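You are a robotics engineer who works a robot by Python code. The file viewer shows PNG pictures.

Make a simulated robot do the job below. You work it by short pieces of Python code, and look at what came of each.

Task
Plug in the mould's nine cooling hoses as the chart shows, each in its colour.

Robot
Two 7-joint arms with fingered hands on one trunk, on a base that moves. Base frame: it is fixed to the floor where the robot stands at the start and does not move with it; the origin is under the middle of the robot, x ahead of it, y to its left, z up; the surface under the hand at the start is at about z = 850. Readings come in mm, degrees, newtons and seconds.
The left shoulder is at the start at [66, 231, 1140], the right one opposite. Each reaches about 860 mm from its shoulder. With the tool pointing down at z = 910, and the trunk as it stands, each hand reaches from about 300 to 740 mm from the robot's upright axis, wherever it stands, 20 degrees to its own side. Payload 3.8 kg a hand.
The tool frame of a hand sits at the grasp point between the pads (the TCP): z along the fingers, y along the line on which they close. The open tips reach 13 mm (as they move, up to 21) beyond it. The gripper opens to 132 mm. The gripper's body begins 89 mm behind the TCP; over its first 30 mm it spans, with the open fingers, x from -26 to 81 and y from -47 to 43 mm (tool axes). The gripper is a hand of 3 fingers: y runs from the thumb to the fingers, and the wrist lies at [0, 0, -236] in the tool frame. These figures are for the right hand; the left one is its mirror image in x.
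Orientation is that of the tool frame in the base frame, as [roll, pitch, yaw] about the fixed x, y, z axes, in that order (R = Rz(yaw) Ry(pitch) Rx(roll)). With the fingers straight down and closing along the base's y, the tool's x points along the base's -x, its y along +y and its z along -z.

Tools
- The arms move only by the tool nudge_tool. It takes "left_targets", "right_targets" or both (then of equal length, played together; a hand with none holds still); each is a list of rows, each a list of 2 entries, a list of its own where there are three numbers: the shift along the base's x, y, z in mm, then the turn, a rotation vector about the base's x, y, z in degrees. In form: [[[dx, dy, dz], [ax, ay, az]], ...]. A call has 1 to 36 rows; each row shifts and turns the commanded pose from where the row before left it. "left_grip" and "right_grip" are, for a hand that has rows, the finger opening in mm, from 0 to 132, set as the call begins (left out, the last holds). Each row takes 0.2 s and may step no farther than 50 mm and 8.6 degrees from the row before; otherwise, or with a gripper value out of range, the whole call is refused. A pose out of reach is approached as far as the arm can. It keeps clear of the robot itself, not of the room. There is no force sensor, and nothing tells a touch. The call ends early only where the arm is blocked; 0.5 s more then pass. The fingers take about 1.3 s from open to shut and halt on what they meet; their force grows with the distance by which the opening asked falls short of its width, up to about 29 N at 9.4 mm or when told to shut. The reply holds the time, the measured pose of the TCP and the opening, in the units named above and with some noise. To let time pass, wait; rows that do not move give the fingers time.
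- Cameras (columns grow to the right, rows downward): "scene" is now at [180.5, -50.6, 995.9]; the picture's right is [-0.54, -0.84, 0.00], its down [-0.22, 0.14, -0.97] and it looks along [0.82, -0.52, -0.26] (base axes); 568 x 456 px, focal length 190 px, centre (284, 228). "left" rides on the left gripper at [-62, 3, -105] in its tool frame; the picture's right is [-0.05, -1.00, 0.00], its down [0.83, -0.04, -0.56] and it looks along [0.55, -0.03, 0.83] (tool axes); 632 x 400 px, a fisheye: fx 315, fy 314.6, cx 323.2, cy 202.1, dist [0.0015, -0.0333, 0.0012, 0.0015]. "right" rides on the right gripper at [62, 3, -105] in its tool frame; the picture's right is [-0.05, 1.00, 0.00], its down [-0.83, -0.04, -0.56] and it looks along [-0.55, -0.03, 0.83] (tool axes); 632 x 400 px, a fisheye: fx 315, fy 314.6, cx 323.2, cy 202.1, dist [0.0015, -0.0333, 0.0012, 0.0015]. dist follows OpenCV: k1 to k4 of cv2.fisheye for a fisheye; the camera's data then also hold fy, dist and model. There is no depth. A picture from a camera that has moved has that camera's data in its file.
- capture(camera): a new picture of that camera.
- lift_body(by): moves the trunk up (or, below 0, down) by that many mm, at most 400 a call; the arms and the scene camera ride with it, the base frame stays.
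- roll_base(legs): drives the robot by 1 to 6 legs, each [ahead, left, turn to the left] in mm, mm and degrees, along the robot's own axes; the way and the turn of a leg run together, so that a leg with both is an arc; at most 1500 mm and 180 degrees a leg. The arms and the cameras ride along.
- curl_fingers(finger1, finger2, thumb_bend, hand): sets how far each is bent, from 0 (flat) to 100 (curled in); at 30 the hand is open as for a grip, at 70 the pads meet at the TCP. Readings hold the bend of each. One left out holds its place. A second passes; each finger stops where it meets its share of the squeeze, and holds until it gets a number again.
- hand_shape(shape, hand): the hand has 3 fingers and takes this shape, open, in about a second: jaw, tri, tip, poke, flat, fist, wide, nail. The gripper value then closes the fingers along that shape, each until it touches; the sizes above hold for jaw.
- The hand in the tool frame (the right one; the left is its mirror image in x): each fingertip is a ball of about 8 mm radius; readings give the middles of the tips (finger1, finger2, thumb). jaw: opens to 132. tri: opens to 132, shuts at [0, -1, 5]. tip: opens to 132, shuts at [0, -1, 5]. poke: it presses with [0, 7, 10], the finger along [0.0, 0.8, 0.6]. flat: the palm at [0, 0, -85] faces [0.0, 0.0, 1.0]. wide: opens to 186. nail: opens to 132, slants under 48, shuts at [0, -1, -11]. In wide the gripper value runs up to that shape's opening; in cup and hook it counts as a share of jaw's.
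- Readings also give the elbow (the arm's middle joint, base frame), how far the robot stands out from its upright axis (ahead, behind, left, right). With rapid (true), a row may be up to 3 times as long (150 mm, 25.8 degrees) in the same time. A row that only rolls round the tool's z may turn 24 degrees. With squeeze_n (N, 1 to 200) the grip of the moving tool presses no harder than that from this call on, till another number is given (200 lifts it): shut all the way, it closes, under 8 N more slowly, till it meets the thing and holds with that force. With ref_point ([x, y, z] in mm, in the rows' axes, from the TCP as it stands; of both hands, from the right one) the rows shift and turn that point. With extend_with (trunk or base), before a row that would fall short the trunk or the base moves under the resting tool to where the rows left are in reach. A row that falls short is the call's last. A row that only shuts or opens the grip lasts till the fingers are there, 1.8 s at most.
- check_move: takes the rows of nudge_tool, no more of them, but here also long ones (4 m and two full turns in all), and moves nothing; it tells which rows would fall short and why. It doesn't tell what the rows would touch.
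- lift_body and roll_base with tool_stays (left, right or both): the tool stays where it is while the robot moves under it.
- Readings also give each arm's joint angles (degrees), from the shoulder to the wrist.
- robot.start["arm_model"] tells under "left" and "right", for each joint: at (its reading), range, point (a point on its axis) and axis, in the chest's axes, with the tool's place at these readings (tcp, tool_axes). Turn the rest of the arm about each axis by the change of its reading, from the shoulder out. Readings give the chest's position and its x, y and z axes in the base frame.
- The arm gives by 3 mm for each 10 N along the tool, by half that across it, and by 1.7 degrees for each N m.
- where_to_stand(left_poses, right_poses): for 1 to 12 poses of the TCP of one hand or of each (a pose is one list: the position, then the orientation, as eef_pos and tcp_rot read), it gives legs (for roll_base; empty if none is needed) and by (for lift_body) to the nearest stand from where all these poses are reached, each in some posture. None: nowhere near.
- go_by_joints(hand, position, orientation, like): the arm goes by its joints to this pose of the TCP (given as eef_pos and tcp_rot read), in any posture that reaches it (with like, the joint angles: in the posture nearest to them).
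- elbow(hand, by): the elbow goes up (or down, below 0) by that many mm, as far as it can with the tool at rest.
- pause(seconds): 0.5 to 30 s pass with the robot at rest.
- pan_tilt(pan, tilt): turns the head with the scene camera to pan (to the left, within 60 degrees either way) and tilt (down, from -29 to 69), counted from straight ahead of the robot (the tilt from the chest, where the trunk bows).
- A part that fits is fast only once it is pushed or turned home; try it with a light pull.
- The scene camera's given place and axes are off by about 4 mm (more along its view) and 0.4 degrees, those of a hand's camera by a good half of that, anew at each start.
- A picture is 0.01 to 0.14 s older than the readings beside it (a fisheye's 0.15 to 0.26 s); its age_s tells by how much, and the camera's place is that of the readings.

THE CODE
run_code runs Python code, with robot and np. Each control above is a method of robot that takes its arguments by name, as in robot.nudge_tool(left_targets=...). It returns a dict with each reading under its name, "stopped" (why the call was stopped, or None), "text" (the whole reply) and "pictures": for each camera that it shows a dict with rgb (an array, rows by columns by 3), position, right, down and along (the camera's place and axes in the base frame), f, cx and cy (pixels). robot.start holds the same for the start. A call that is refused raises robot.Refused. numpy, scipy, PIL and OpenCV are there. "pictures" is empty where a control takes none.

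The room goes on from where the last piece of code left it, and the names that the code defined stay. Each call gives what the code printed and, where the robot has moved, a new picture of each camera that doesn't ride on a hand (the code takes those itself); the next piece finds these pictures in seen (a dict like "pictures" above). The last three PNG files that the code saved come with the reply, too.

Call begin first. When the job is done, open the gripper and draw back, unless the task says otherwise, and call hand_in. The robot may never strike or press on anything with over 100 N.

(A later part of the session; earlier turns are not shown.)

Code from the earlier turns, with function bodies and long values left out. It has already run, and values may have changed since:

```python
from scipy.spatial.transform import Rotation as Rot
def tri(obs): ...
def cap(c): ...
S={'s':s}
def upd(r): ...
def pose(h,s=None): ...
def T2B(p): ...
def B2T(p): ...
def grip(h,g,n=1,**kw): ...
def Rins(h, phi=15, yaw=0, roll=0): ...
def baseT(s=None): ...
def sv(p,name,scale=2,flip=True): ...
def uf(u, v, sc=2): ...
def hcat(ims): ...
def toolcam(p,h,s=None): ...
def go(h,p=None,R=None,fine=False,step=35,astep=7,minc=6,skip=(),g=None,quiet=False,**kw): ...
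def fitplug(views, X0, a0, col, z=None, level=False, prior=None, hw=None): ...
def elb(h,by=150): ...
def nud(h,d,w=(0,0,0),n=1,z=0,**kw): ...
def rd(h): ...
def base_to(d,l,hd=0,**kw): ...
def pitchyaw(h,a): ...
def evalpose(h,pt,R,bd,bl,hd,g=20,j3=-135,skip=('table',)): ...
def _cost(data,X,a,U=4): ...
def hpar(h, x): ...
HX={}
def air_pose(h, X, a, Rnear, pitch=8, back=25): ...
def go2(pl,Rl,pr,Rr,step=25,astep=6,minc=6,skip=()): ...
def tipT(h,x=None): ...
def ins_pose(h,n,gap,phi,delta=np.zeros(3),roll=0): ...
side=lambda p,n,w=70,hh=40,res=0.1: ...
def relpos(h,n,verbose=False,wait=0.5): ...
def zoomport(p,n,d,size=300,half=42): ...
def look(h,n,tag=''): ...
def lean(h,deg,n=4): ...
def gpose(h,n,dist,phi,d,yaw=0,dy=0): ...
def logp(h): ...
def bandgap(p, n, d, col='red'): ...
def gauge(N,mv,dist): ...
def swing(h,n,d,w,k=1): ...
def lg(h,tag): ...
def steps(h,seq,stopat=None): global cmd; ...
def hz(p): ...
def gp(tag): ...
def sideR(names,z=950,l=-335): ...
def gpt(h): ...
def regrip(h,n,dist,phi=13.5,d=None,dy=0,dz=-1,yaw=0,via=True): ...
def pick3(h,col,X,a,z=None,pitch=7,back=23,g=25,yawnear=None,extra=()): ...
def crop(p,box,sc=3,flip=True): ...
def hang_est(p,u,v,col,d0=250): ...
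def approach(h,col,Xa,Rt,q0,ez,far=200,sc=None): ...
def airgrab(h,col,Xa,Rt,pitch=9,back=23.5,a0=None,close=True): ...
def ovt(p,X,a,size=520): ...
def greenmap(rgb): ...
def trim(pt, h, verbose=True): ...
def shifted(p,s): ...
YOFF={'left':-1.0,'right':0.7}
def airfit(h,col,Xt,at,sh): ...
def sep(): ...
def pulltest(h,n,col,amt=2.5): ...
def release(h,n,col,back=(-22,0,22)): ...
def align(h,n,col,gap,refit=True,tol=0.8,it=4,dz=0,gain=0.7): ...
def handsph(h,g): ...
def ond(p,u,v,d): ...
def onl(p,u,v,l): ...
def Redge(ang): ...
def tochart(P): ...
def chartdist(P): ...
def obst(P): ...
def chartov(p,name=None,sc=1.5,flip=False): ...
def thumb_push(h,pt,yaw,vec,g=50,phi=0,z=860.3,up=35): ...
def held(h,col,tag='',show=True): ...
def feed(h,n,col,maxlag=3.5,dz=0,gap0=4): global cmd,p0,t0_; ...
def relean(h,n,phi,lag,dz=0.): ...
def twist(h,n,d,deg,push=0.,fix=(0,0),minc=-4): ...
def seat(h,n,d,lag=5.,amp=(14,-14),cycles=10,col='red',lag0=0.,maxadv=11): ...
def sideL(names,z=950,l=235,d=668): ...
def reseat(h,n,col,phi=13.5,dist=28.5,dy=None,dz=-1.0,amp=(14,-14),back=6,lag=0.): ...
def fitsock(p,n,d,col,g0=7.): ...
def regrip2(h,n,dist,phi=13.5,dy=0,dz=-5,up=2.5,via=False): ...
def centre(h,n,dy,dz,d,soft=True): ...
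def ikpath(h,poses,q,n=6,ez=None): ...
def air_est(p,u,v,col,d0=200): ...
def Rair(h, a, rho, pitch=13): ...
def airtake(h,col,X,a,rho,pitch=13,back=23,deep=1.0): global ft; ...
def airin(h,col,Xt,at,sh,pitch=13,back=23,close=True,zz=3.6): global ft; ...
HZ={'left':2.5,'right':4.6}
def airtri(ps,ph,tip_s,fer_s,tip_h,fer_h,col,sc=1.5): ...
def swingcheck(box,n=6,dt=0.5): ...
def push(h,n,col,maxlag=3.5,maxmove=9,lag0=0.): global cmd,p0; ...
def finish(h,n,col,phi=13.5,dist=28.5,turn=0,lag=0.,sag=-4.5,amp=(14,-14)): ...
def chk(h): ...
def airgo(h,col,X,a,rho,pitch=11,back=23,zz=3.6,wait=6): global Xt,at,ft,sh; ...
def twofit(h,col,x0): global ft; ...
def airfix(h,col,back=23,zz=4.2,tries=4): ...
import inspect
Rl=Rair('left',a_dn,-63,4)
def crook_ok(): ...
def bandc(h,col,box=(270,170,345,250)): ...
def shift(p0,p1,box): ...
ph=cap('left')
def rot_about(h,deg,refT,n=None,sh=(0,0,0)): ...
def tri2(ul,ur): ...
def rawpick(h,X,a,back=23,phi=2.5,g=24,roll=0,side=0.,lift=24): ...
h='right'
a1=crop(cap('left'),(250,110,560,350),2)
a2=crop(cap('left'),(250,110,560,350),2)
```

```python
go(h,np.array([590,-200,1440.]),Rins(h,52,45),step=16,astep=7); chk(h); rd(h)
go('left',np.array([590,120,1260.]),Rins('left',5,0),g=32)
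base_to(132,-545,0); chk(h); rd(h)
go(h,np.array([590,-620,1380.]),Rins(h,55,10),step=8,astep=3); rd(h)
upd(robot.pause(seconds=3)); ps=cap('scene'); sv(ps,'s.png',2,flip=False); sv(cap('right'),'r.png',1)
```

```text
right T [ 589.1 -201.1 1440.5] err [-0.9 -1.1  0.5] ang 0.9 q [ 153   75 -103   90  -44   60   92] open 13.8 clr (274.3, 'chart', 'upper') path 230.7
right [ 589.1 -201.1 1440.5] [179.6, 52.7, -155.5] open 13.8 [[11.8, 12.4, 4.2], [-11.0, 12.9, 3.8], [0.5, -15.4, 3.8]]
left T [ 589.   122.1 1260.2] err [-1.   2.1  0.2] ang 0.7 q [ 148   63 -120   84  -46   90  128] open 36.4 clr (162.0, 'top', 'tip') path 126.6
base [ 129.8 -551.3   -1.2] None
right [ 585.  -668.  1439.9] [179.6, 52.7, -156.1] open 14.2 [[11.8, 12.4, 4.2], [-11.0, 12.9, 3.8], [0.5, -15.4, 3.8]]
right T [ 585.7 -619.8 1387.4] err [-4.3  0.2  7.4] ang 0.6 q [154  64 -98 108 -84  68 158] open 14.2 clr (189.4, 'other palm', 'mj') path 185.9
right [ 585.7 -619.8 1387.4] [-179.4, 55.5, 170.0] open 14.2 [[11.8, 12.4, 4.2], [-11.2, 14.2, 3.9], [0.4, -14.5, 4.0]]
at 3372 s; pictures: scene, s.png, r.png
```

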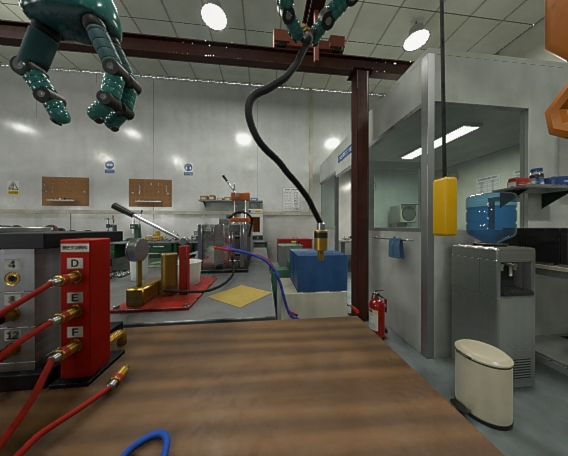

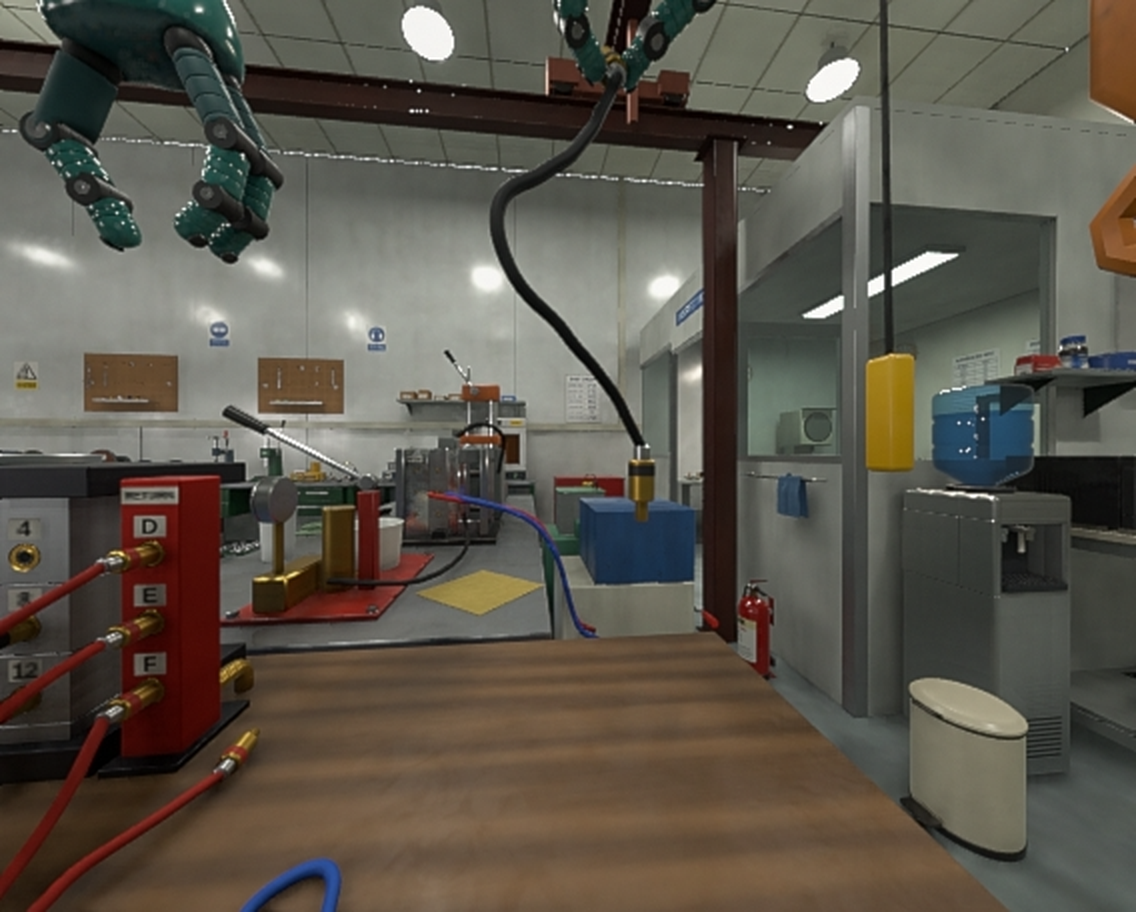

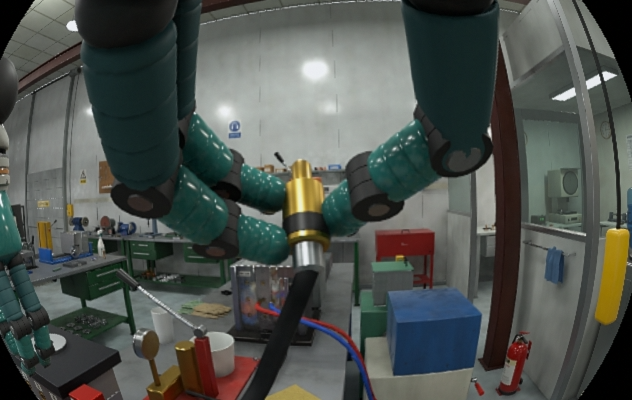

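```python
nud('right',[0,25,-30],n=12)
Rl=Rair('left',a_v,-62,16)
go('left',np.array([600,-440,1140.]),Rins('left',-22,-5,-25),g=32,step=25); elb('left',120)
go('left',np.array([600,-545,1095.]),Rl,step=14,astep=5); elb('left',100); chk('right')
upd(robot.pause(seconds=8)); ps=cap('scene'); ph=cap('left'); sv(ph,'l.png',1.5); crop(ps,(260,220,360,310),6,flip=False).save('s.png'); rd('right')
```

```text
Traceback (most recent call last):
  File "code345", line 2, in <module>
    Rl=Rair('left',a_v,-62,16)
                   ^^^
NameError: name 'a_v' is not defined
at 3375 s; pictures: scene
```

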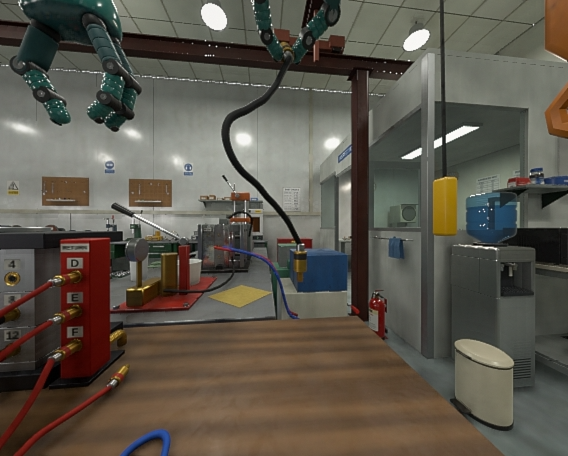

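```python
a_v=T2B([0,0,-1.]); Rl=Rair('left',a_v,-62,16)
go('left',np.array([600,-440,1140.]),Rins('left',-22,-5,-25),g=32,step=25); elb('left',120)
go('left',np.array([600,-535,1105.]),Rl,step=14,astep=5); elb('left',100); chk('right')
upd(robot.pause(seconds=8)); ps=cap('scene'); ph=cap('left'); sv(ph,'l.png',1.5); crop(ps,(260,220,360,310),6,flip=False).save('s.png'); rd('right')
```

```text
left T [ 597.4 -439.9 1147.4] err [-2.6  0.1  7.4] ang 1.0 q [ 121   50 -110   66  -23   94  112] open 32.3 clr (151.2, 'red', 'mj') path 146.5
left elbow [ 412.2 -270.5 1407.9] q [ 134   41 -142   65    0   90   95] None
left T [ 601.  -533.8 1106.9] err [1.  1.2 1.9] ang 0.8 q [ 110   44 -124   66   26   83  152] open 32.3 clr (56.0, 'red', 'wrist') path 56.8
left elbow [ 457.8 -266.2 1316.2] q [ 117   38 -143   66   42   89  143] None
right [ 585.  -593.6 1358.7] [-179.5, 55.7, 170.2] open 14.2 [[11.8, 12.4, 4.2], [-11.2, 14.2, 3.9], [0.4, -14.5, 4.0]]
at 3393 s; pictures: scene, l.png, s.png
```

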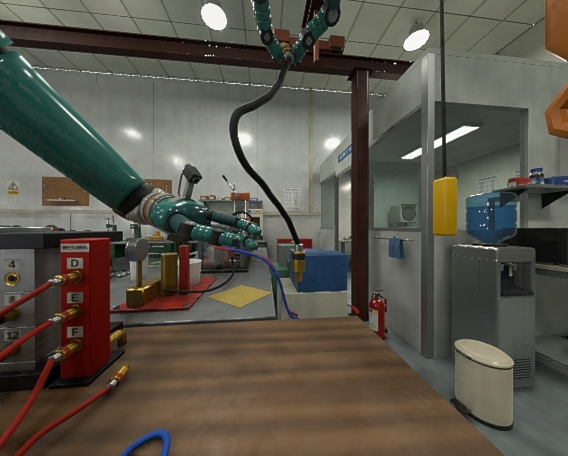

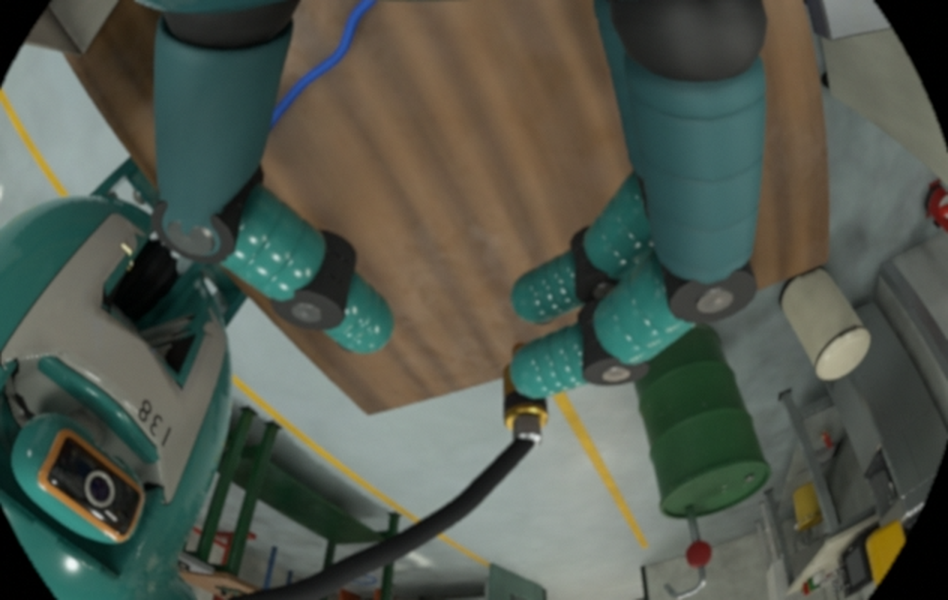

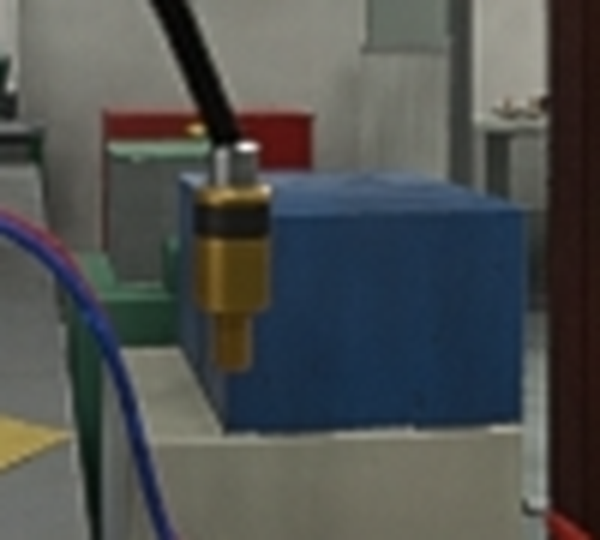

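```python
X,e=tri([(ps,260+235/6,220+150/6),(ph,*uf(528,435,1.5))]); print(B2T(X),e)
a=a_v.copy(); X=X+35*a
airgo('left','black',X,a,-62,pitch=16,back=23.5,zz=4.8,wait=3); chk('right')
```

```text
[ 590.9 -610.7 1094.8] [1.2, 2.8]
left T [ 609.4 -578.4 1094.4] err [ 0.6 -1.3  0.2] ang 0.3 q [ 112   36 -132   62   36   83  150] open 32.3 clr (85.3, 'red', 'fore') path 58.4
trim -4.75 -3.25 1.06
tool [26.4 -1.7 50.9] [18.3 -1.4] -9.92400266076524
off [ 0.3  0.1 -2.3] [17. -1.] -10.8
off [-1.6  2.4  1.9] [16.3 -1.2] -10.0
off [ 0.5 -1.7 -2.8] [16.6 -1. ] -9.7
off [1.7 0.9 3.9] [16.5 -0.6] -10.6
off [-1.6 -0.9 -0.4] [16.7 -0.4] -9.1
NOT CLOSED
at 3420 s; pictures: scene, v1.png, v0.png
```

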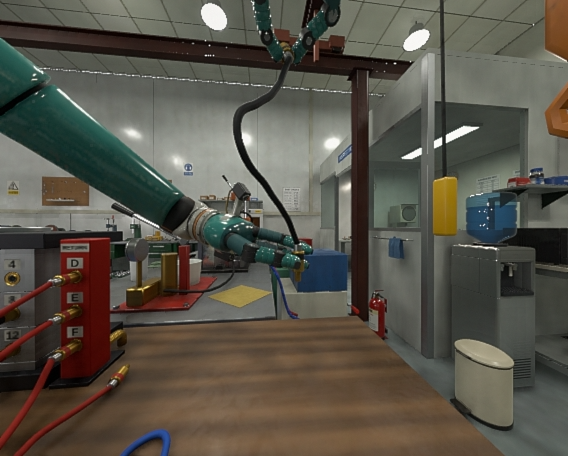

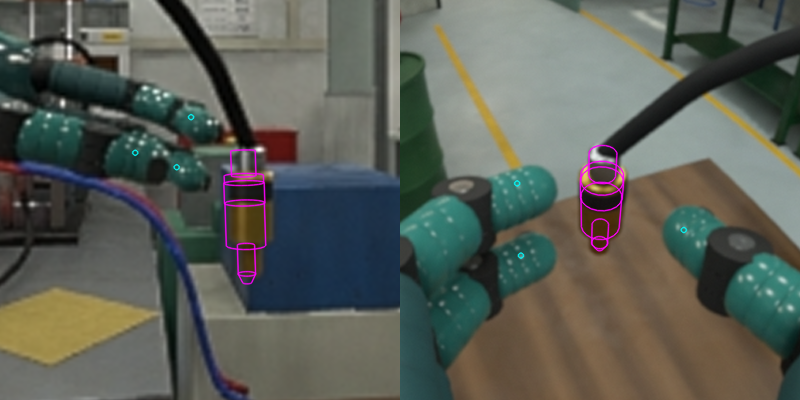

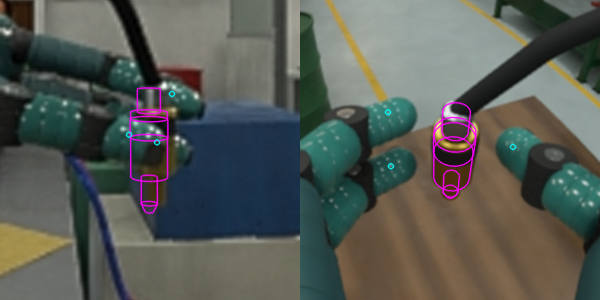

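```python
h='left'; upd(robot.pause(seconds=2)); s0=toolcam(cap('scene'),h); vt=toolcam(cap(h),h); ft=np.array(S['s'][h+'_fingertips']); print(trim(s0,h))
ims=[]
for sh in [(-0.75,0.),(0.5,0.)]:
    Xt,at,f=fitplug([shifted(s0,sh),vt],*hpar(h,[23,0,3,16,0]),'black'); print(sh,Xt,Xt-23.5*at,np.round(pitchyaw(h,at),1),f)
    ims+=[ovt(shifted(s0,sh),Xt,at,400),ovt(vt,Xt,at,400)]
hcat(ims).save('v0.png')
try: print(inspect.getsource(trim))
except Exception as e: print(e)
```

```text
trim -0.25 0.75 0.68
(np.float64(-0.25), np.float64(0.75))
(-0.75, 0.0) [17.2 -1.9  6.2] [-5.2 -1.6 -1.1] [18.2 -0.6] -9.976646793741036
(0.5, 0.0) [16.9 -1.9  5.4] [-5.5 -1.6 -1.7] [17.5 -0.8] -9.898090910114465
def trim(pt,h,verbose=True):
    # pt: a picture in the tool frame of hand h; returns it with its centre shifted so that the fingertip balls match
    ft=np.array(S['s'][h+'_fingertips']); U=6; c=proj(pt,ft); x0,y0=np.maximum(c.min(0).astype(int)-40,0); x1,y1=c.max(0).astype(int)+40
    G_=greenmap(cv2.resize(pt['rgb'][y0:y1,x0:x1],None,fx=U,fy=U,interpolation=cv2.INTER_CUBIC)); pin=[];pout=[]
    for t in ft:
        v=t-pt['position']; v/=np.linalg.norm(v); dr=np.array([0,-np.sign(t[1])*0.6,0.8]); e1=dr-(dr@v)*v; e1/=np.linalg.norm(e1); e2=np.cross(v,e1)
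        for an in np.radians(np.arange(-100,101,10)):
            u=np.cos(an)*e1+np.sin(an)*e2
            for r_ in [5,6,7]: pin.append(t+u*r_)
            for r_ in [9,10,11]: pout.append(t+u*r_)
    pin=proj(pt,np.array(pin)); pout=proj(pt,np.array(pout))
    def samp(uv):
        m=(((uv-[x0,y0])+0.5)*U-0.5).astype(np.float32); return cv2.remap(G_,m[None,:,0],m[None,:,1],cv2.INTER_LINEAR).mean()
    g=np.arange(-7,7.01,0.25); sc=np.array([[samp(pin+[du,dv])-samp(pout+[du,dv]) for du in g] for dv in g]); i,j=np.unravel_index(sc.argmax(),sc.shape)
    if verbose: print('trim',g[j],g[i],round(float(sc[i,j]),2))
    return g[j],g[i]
at 3422 s; pictures: scene, v0.png
```

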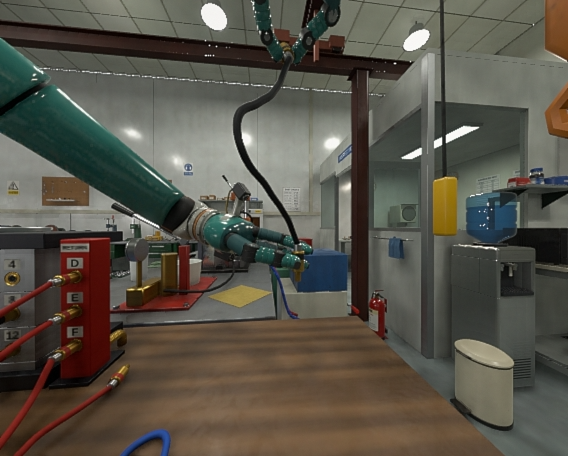

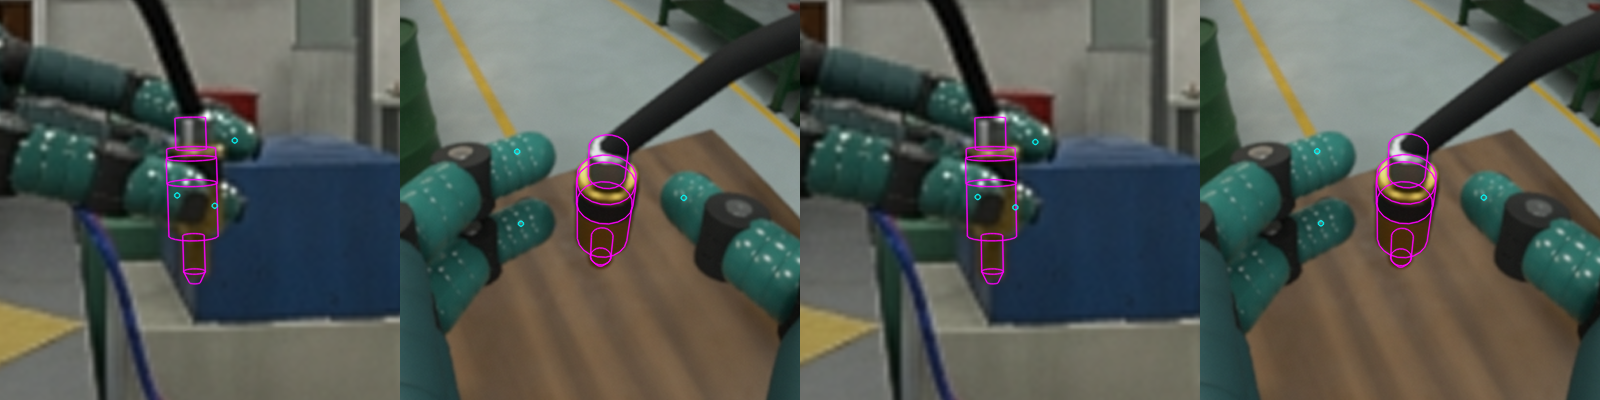

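```python
sh=(-0.4,0.5)
Xt,at=airin('left','black',Xt,at,sh,pitch=16,back=23.5,close=False,zz=4.8)
grip('left',0,n=8,squeeze_n=5); rd('left'); x=twofit('left','black',(23.5,-1,4.8,16,0)); chk('right')
```

```text
off [-0.6 -0.2  1.2] [17.2 -0.6] -12.8
off [ 0.5  0.9 -0.9] [17.9 -0.7] -10.8
NOT CLOSED
left [ 594.2 -606.  1084.9] [-178.7, 74.1, 42.3] open 11.6 [[-12.4, 12.6, 4.3], [12.1, 14.0, 4.9], [0.4, -16.4, 3.9]]
left in hand: back 23.6 y -1.6 z 5.1 pitch 19.5 yaw -4.9 f -9.5
at 3432 s; pictures: scene, v0.png
```

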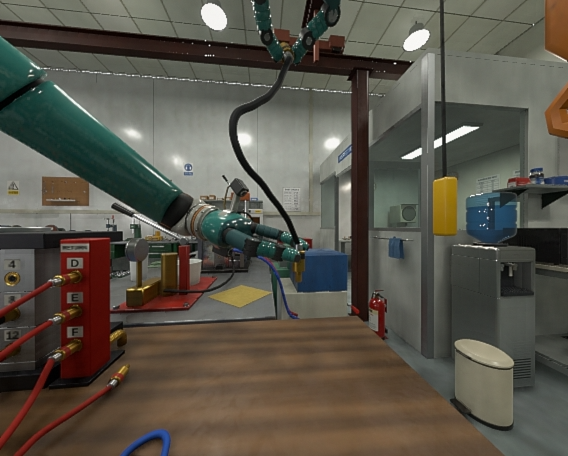

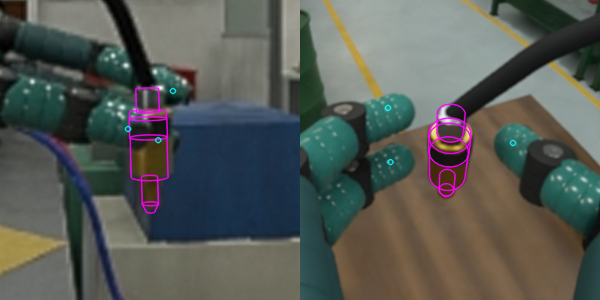

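```python
grip('left',0,n=4,squeeze_n=200); HZ['left']=5.0; x=twofit('left','black',x); ims=[]
for i in range(2):
    held('left','black'); upd(robot.pause(seconds=3))
HZ['right']=4.8; HX['right']=np.array([17,1,4.8,0,0]); held('right','black'); hcat(ims).save('v0.png')
```

```text
left in hand: back 23.7 y -1.3 z 4.7 pitch 21.6 yaw -4.3 f -9.2
left in hand: back 24.1 y -1.3 z 5.1 pitch 21.3 yaw -4.5 f -8.0
  open 11.0 [[-11.9, 12.4, 4.5], [11.7, 12.6, 5.1], [0.5, -14.7, 3.5]]
left in hand: back 24.1 y -1.3 z 5.1 pitch 21.3 yaw -4.4 f -8.0
  open 11.0 [[-11.9, 12.4, 4.5], [11.7, 12.6, 5.1], [0.5, -14.7, 3.5]]
right in hand: back 15.5 y -0.9 z 5.1 pitch 0.9 yaw 1.2 f -14.5
  open 14.0 [[11.8, 12.4, 4.2], [-11.9, 13.5, 4.0], [0.2, -14.9, 4.0]]
at 3441 s; pictures: scene, v0.png
```

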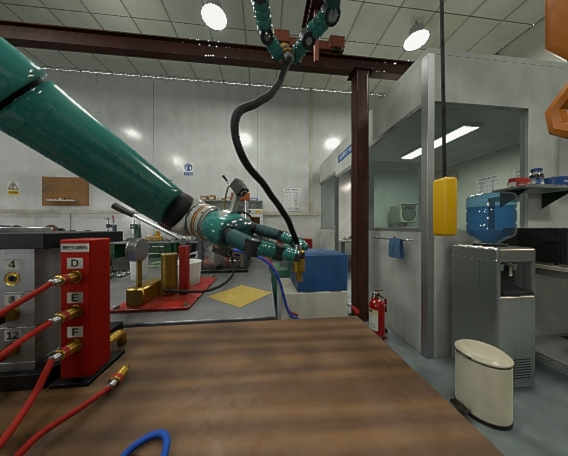

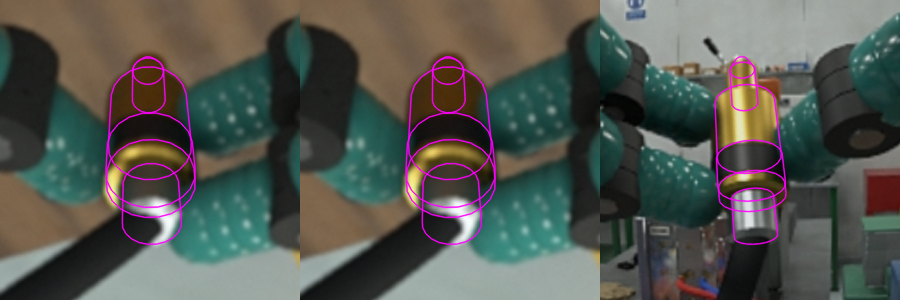

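```python
go2(np.array([595,-490,1170.]),Rins('left',-12,-5,-20),np.array([600,-660,1290.]),Rins('right',35,8),step=12,astep=4)
elb('left',100); chk('left'); chk('right')
go2(np.array([595,-480,1290.]),Rins('left',35,-8),np.array([600,-660,1180.]),Rins('right',-15,5,20),step=12,astep=4)
chk('left'); chk('right'); elb('right',100)
Rr=Rair('right',a_v,62,3)
go2(np.array([590,-520,1365.]),Rins('left',58,-8),np.array([585,-550,1095.]),Rr,step=12,astep=4)
chk('left'); ps=cap('scene'); sv(ps,'s.png',1.5,flip=False)
```

```text
left T [ 594.8 -490.2 1170.5] q [ 135   46 -123   73  -18   80  116] open 11.1 clr (113.4, 'other dj', 'mj')
right T [ 601.2 -659.  1289.2] q [ 146   63 -101  103  -72   72  148] open 14.0 clr (113.4, 'other mj', 'dj')
left elbow [ 384.  -296.6 1444.8] q [ 143   38 -142   73   -1   79  104] None
left T [ 593.7 -479.8 1291.7] q [ 171   50 -134  103  -49   53  141] open 11.1 clr (120.8, 'other mj', 'dj')
right T [ 600.5 -658.4 1182.3] q [120  49 -96  65 -36  97 121] open 14.0 clr (120.8, 'other dj', 'mj')
right elbow [ 384.5 -826.3 1423.9] q [ 138   40 -139   64   -4   89  101] None
left T [ 587.6 -521.  1365. ] q [154  59 -96 111 -91  71 170] open 11.5 clr (198.2, 'other cam', 'tip')
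right T [ 587.4 -551.4 1094.9] q [ 102   40 -118   65   32   86  148] open 14.0 clr (198.2, 'other tip', 'cam')
at 3456 s; pictures: scene, s.png
```

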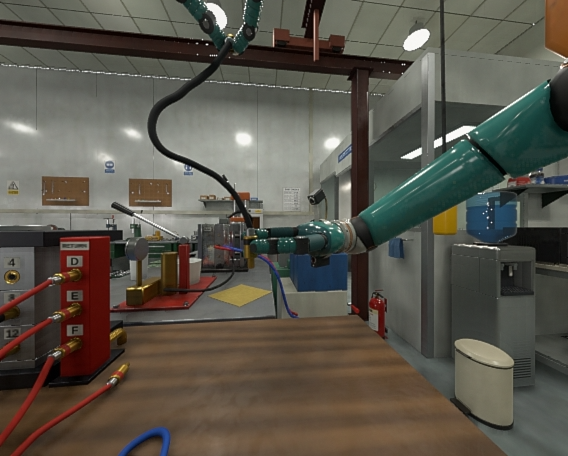

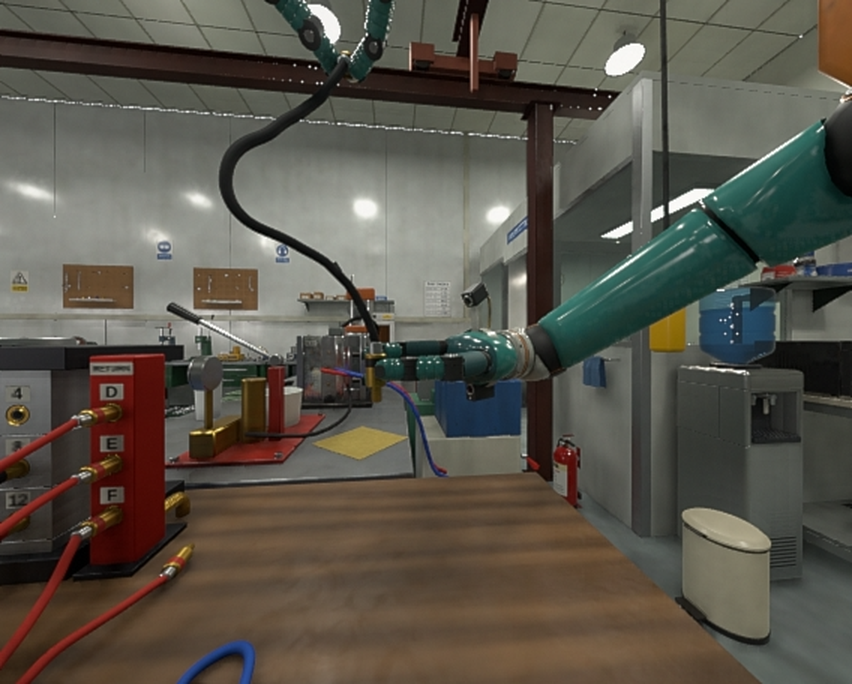

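```python
go('right',np.array([591,-537,1083.]),step=4); upd(robot.pause(seconds=1)); grip('right',40,n=5)
P_,R_=pose('right'); go('right',B2T(P_-45*R_[:,2])+[0,0,15],Rair('right',a_v,62,14),step=8,astep=3)
upd(robot.pause(seconds=10)); chk('left'); ps=cap('scene'); ph=cap('right'); sv(ph,'r.png',1.5); crop(ps,(200,200,300,290),6,flip=False).save('s.png'); rd('left')
```

```text
right T [ 589.1 -536.7 1081.6] err [-1.9  0.3 -1.4] ang 0.2 q [ 101   37 -118   62   32   85  148] open 14.0 clr (193.2, 'table', 'wrist') path 193.7
right T [ 610.6 -578.3 1097.1] err [ 0.6 -1.5 -1.5] ang 0.3 q [ 107   40 -122   58   25   88  154] open 39.7 clr (191.4, 'other tip', 'cam') path 189.8
left [ 587.7 -519.9 1364.2] [-179.2, -58.1, -29.5] open 11.5 [[-11.9, 12.4, 4.5], [11.7, 12.6, 5.1], [0.5, -14.7, 3.5]]
at 3476 s; pictures: scene, r.png, s.png
```

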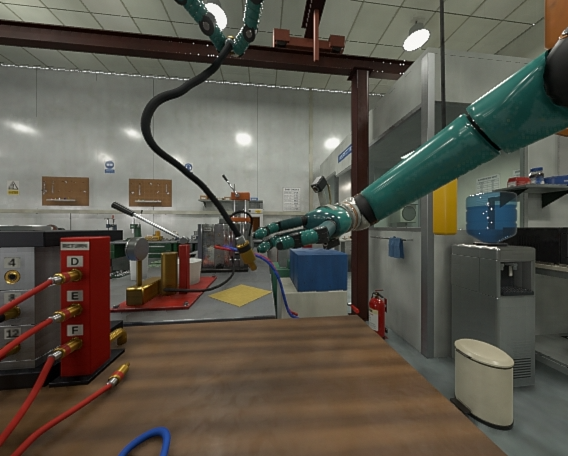

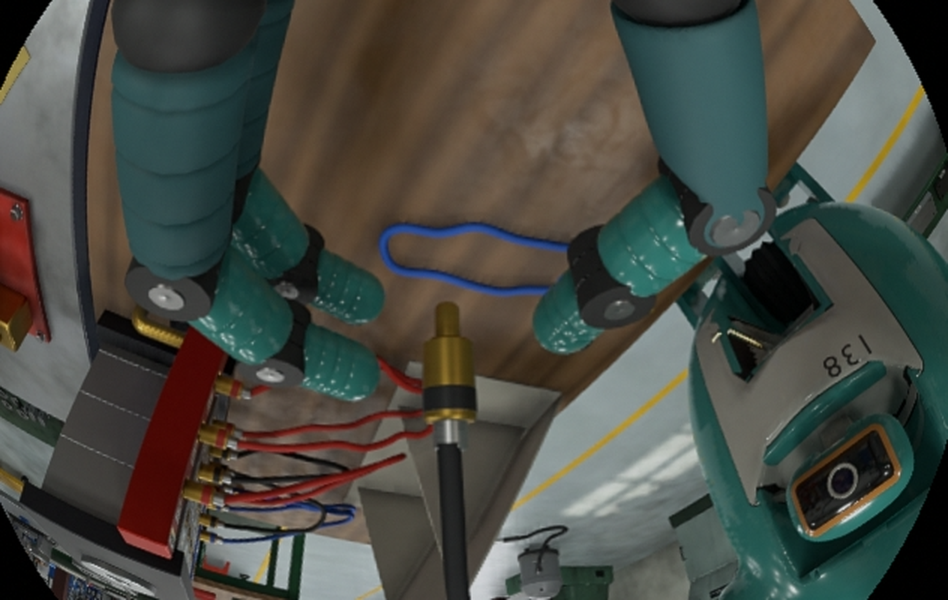

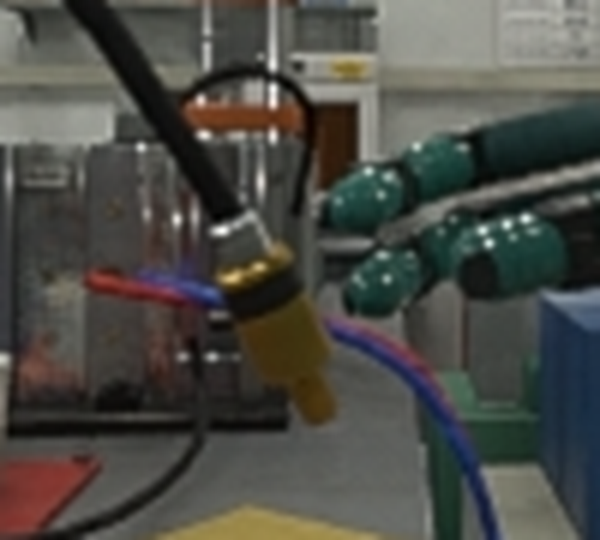

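```python
X,a=airtri(ps,ph,(200+318/6,200+415/6),(200+232/6,200+222/6),(447,305),(451,440),'black')
for rho in [55,62,70]:
    R=Rair('right',a,rho,13); P,R=air_pose('right',X,a,R,13,23)
    print(rho,B2T(P),B2T(R[:,2])*100,evalpose('right',B2T(P),R,*baseT()), np.linalg.norm(Rot.from_matrix(R@pose('right')[1].T).as_rotvec(degrees=True)))
```

```text
[0.4, 1.0] [0.9, 2.5] 49.4
[ 597.9 -543.  1071.1] [ 19.2 -37.1 -90.8] -16.862988651388022
55 [ 594.3 -538.1 1094.8] [-16.8  78.  -60.2] (421, [129, 45, -133, 87, 22, 53, 157]) 26.783124160287937
62 [ 593.7 -538.2 1094.7] [ -5.3  80.7 -58.9] (417, [129, 50, -129, 95, 21, 41, 158]) 30.722363683159234
70 [ 593.1 -538.2 1094.6] [  8.   82.1 -56.6] (411, [129, 54, -127, 104, 23, 28, 157]) 36.34614117621365
at 3476 s; pictures: none, as the robot has not moved
```

```python
src=inspect.getsource(trim).replace('np.arange(-7,7.01,0.25)','np.arange(-2.5,2.51,0.25)'); exec(src)
def airgo2(h,col,X,a,rho,pitch=13,back=23.5,zz=4.8,wait=3):
    global ft,sh,Xt,at
    R=Rair(h,a,rho,pitch); P,R=air_pose(h,X,a,R,pitch,back); go(h,B2T(P-35*R[:,2]),R,step=8,astep=3,g=32); upd(robot.pause(seconds=wait))
    s0=toolcam(cap('scene'),h); sh=trim(s0,h); vt=toolcam(cap(h),h); P_,R_=pose(h)
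    Xt,at,f=fitplug([shifted(s0,sh),vt],R_.T@(X-P_),R_.T@a,col); print('tool',Xt,np.round(pitchyaw(h,at),1),f)
    ft=np.array(S['s'][h+'_fingertips']); hcat([ovt(shifted(s0,sh),Xt,at,400),ovt(vt,Xt,at,400)]).save('v1.png')
    if f<-9:
        Xt,at=airin(h,col,Xt,at,sh,pitch=pitch,back=back,zz=zz,close=False)
        e=Xt-back*at-[0,YOFF[h],zz]
        if np.abs(e).max()<3: grip(h,0,n=8,squeeze_n=5); rd(h); return twofit(h,col,(back,YOFF[h],zz,pitch,0))
x=airgo2('right','black',X,a,55,pitch=13); chk('left')
```

```text
right T [ 601.  -565.4 1119.7] err [ 0.9 -0.2  3.4] ang 0.7 q [ 129   49 -131   85   18   57  160] open 32.6 clr (113.9, 'other tip', 'cam') path 115.8
trim -2.5 1.25 0.81
tool [-25.7   0.9  48.4] [15.3  3.3] -15.038394381735797
off [ 0.9 -1.7 -3.9] [11.1 -4. ] -12.4
off [-2.7 -1.1  0.6] [12.6 -1.4] -14.5
off [ 1.5 -0.9 -0.2] [12.1 -1.4] -13.3
NOT CLOSED
right [ 591.5 -540.8 1094.8] [171.2, -53.5, 91.5] open 0.0 [[12.7, 4.9, 5.1], [-11.6, 5.8, 5.3], [-0.1, -4.1, 3.7]]
right in hand: back 12.6 y 4.1 z 1.6 pitch 31.7 yaw -2.2 f 3.6
at 3499 s; pictures: scene, v1.png, v0.png
```

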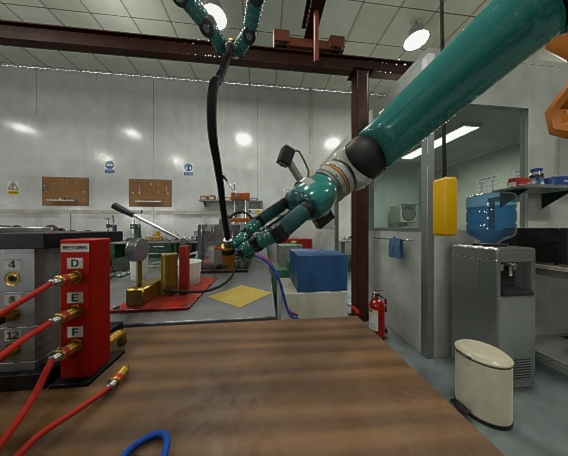

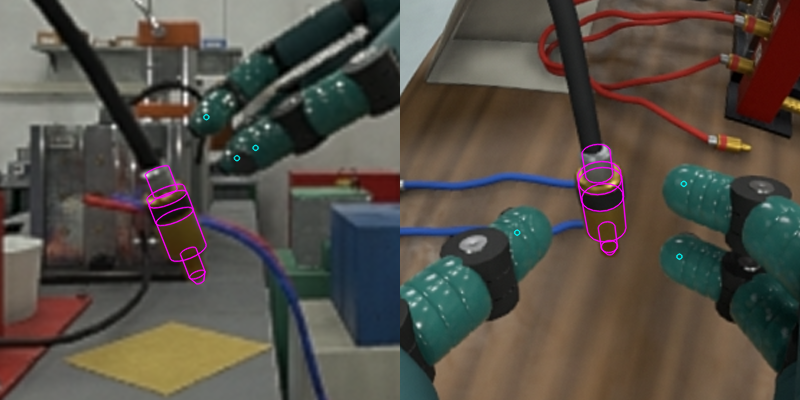

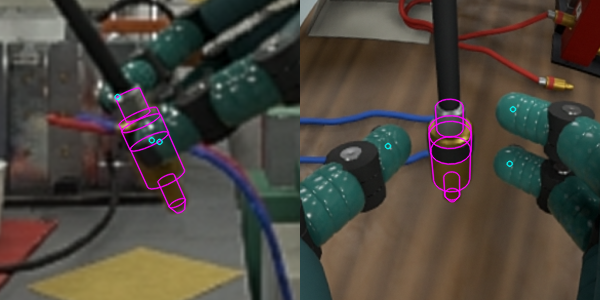

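```python
P_,R_=pose('right'); nud('right',B2T(-50*R_[:,2]),n=5,right_grip=40,squeeze_n=200)
upd(robot.pause(seconds=25)); chk('left'); ims=[]
for i in range(5):
    upd(robot.pause(seconds=1.2)); ims.append(crop(cap('scene'),(130,30,300,290),2,flip=False))
hcat(ims).save('v0.png'); rd('left')
```

```text
left [ 586.4 -521.1 1362.8] [-179.2, -58.2, -29.4] open 11.5 [[-11.9, 12.4, 4.5], [11.7, 12.6, 5.1], [0.5, -14.7, 3.5]]
at 3535 s; pictures: scene, v0.png
```

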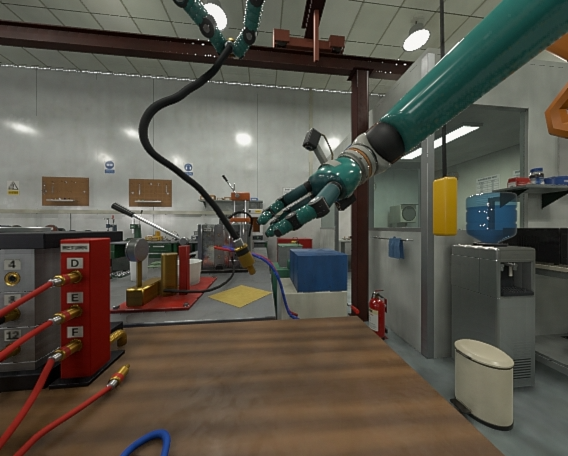

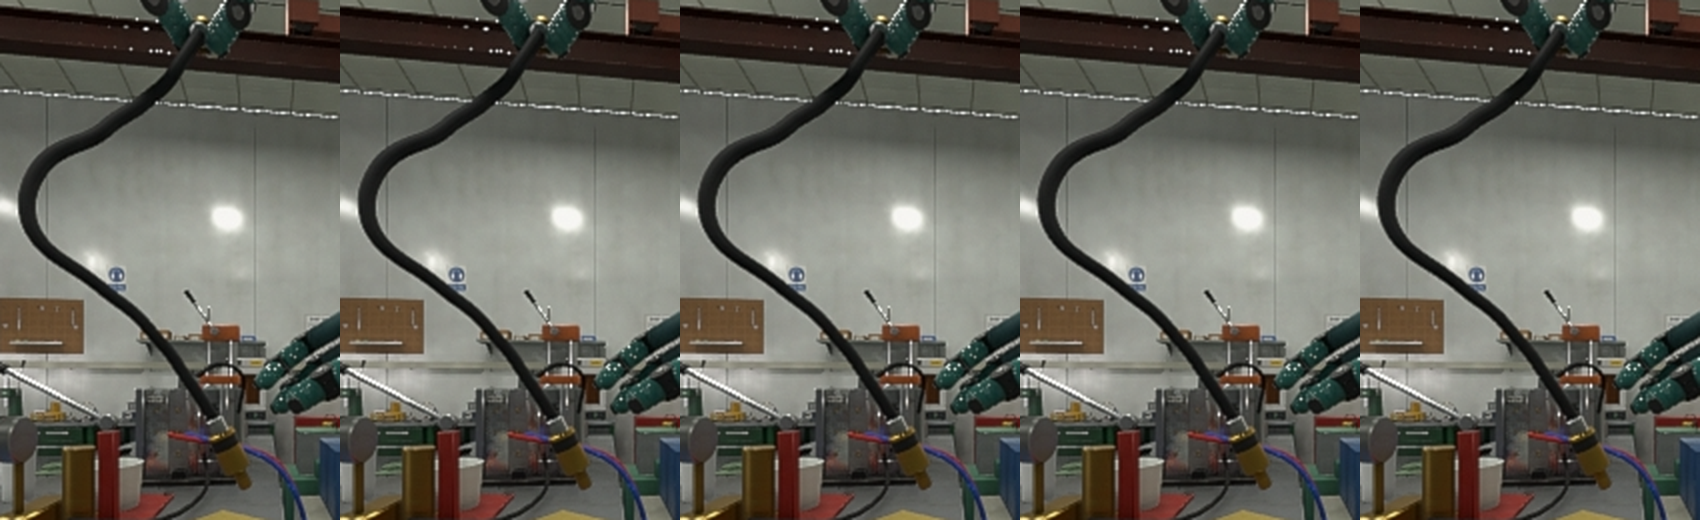

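```python
h='right'; ps=cap('scene'); ph=cap(h); X,a,f=fitplug([ps,ph],X,a,'black'); print(B2T(X),B2T(a)*100,f)
R=Rair(h,a,55,13); P,R=air_pose(h,X,a,R,13,23.5); go(h,B2T(P-12*R[:,2]),R,step=6,astep=3,g=30,fine=True); upd(robot.pause(seconds=2))
s0=toolcam(cap('scene'),h); vt=toolcam(cap(h),h); P_,R_=pose(h); ft=np.array(S['s'][h+'_fingertips']); sh=trim(s0,h); ims=[]
for s_ in [sh,(0,0)]:
    Xt,at,f=fitplug([shifted(s0,s_),vt],R_.T@(X-P_),R_.T@a,'black'); print(s_,Xt-23.5*at,np.round(pitchyaw(h,at),1),f); ims+=[ovt(shifted(s0,s_),Xt,at,450),ovt(vt,Xt,at,450)]
Xt1,at1,f=fitplug([vt],Xt,at,'black'); print('hand only',Xt1-23.5*at1,f)
hcat(ims).save('v0.png')
```

```text
[ 592.3 -542.6 1069.7] [ 11.5 -35.2 -92.9] -13.357545308163564
right T [ 591.1 -549.1 1099.2] err [-2.1 -1.6 -1.7] ang 0.2 q [ 125   46 -130   85   20   57  161] open 30.4 clr (122.7, 'other tip', 'cam') path 119.5
trim 2.5 -2.5 1.12
(np.float64(2.5), np.float64(-2.5)) [-0.6  4.  17. ] [14.2  1.3] -13.410110448922493
(0, 0) [ 1.1  3.9 14. ] [14.5  1.6] -15.32659425645718
hand only [ 0.5  3.9 14.3] -14.761598790263529
at 3542 s; pictures: scene, v0.png
```

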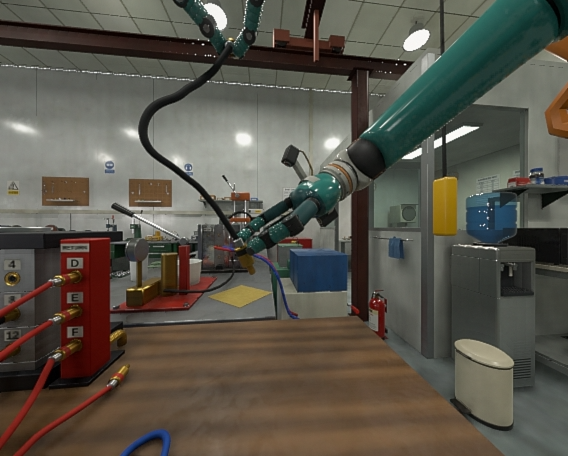

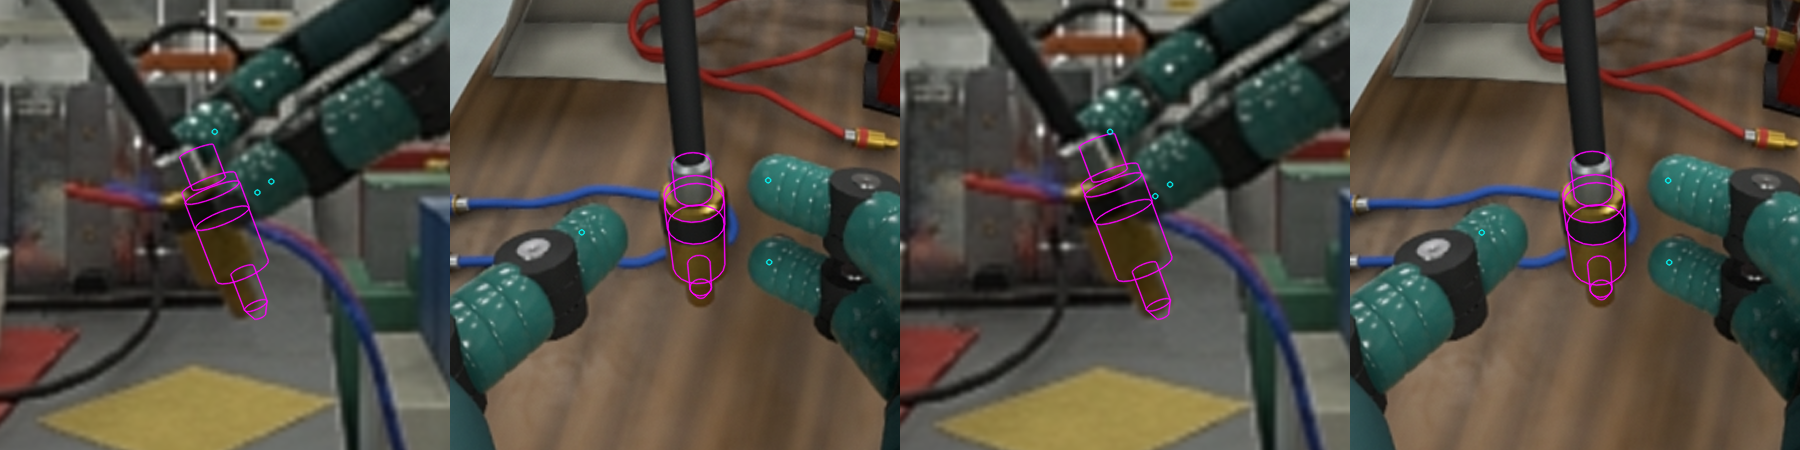

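```python
P_,R_=pose(h); mv=R_@np.array([0.5,3.2,10.3]); go(h,B2T(P_+mv),step=3,fine=True,quiet=True); grip(h,23,n=4); upd(robot.pause(seconds=2))
s0=toolcam(cap('scene'),h); vt=toolcam(cap(h),h); ft=np.array(S['s'][h+'_fingertips']); ims=[]
Xt1,at1,f=fitplug([vt],*hpar(h,[23.5,0.7,4,14,0]),'black'); print('hand only',Xt1-23.5*at1,np.round(pitchyaw(h,at1),1),f)
for s_ in [(-2.5,0.5)]:
    Xt,at,f=fitplug([shifted(s0,s_),vt],Xt1,at1,'black'); print(s_,Xt-23.5*at,np.round(pitchyaw(h,at),1),f); ims+=[ovt(shifted(s0,s_),Xt,at,450),ovt(vt,Xt,at,450)]
ims.append(crop(s0,(220,225,280,285),7.5,flip=False)); hcat(ims).save('v0.png')
```

```text
hand only [-0.2  2.5  4.7] [11.5  7.4] -11.170407791292346
(-2.5, 0.5) [1.3 2.4 2.4] [11.8  7.6] -11.827865198860604
Traceback (most recent call last):
  File "code357", line 6, in <module>
    ims.append(crop(s0,(220,225,280,285),7.5,flip=False)); hcat(ims).save('v0.png')
               ~~~~^^^^^^^^^^^^^^^^^^^^^^^^^^^^^^^^^^^^^
  File "code115", line 8, in crop
    return Image.fromarray(a[y0:y1,x0:x1]).resize(((x1-x0)*sc,(y1-y0)*sc),Image.LANCZOS)
           ~~~~~~~~~~~~~~~~~~~~~~~~~~~~~~~~~~~~~~^^^^^^^^^^^^^^^^^^^^^^^^^^^^^^^^^^^^^^^
TypeError: 'float' object cannot be interpreted as an integer
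at 3549 s; pictures: scene
```

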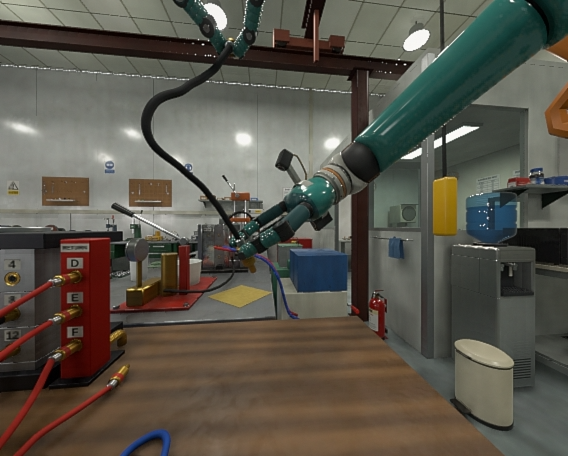

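```python
hcat(ims).save('v1.png')
upd(robot.pause(seconds=4)); vt=toolcam(cap(h),h); Xt1,at1,f=fitplug([vt],Xt1,at1,'black'); print('hand only',Xt1-23.5*at1,np.round(pitchyaw(h,at1),1),f)
grip(h,0,n=6,squeeze_n=12); rd(h); ims=[]
if S['s'][h+'_opening']>7:
    x=twofit(h,'black',(23.5,0.7,4.5,13,0)); HZ[h]=4.5; held(h,'black'); hcat(ims).save('v0.png')
```

```text
hand only [-0.   2.7  5.5] [10.9  3.7] -11.245292710012047
right [ 592.2 -540.4 1093.2] [178.1, -55.1, 86.5] open 13.8 [[12.0, 13.1, 5.2], [-12.2, 15.2, 5.0], [-0.5, -13.8, 3.4]]
right in hand: back 27.2 y 3.4 z 9.7 pitch 11.5 yaw -0.6 f -11.8
right in hand: back 23.1 y 3.5 z 4.8 pitch 11.8 yaw -0.6 f -12.2
  open 13.8 [[12.0, 13.1, 5.2], [-12.2, 15.2, 5.0], [-0.5, -13.8, 3.4]]
at 3560 s; pictures: scene, v1.png, v0.png
```

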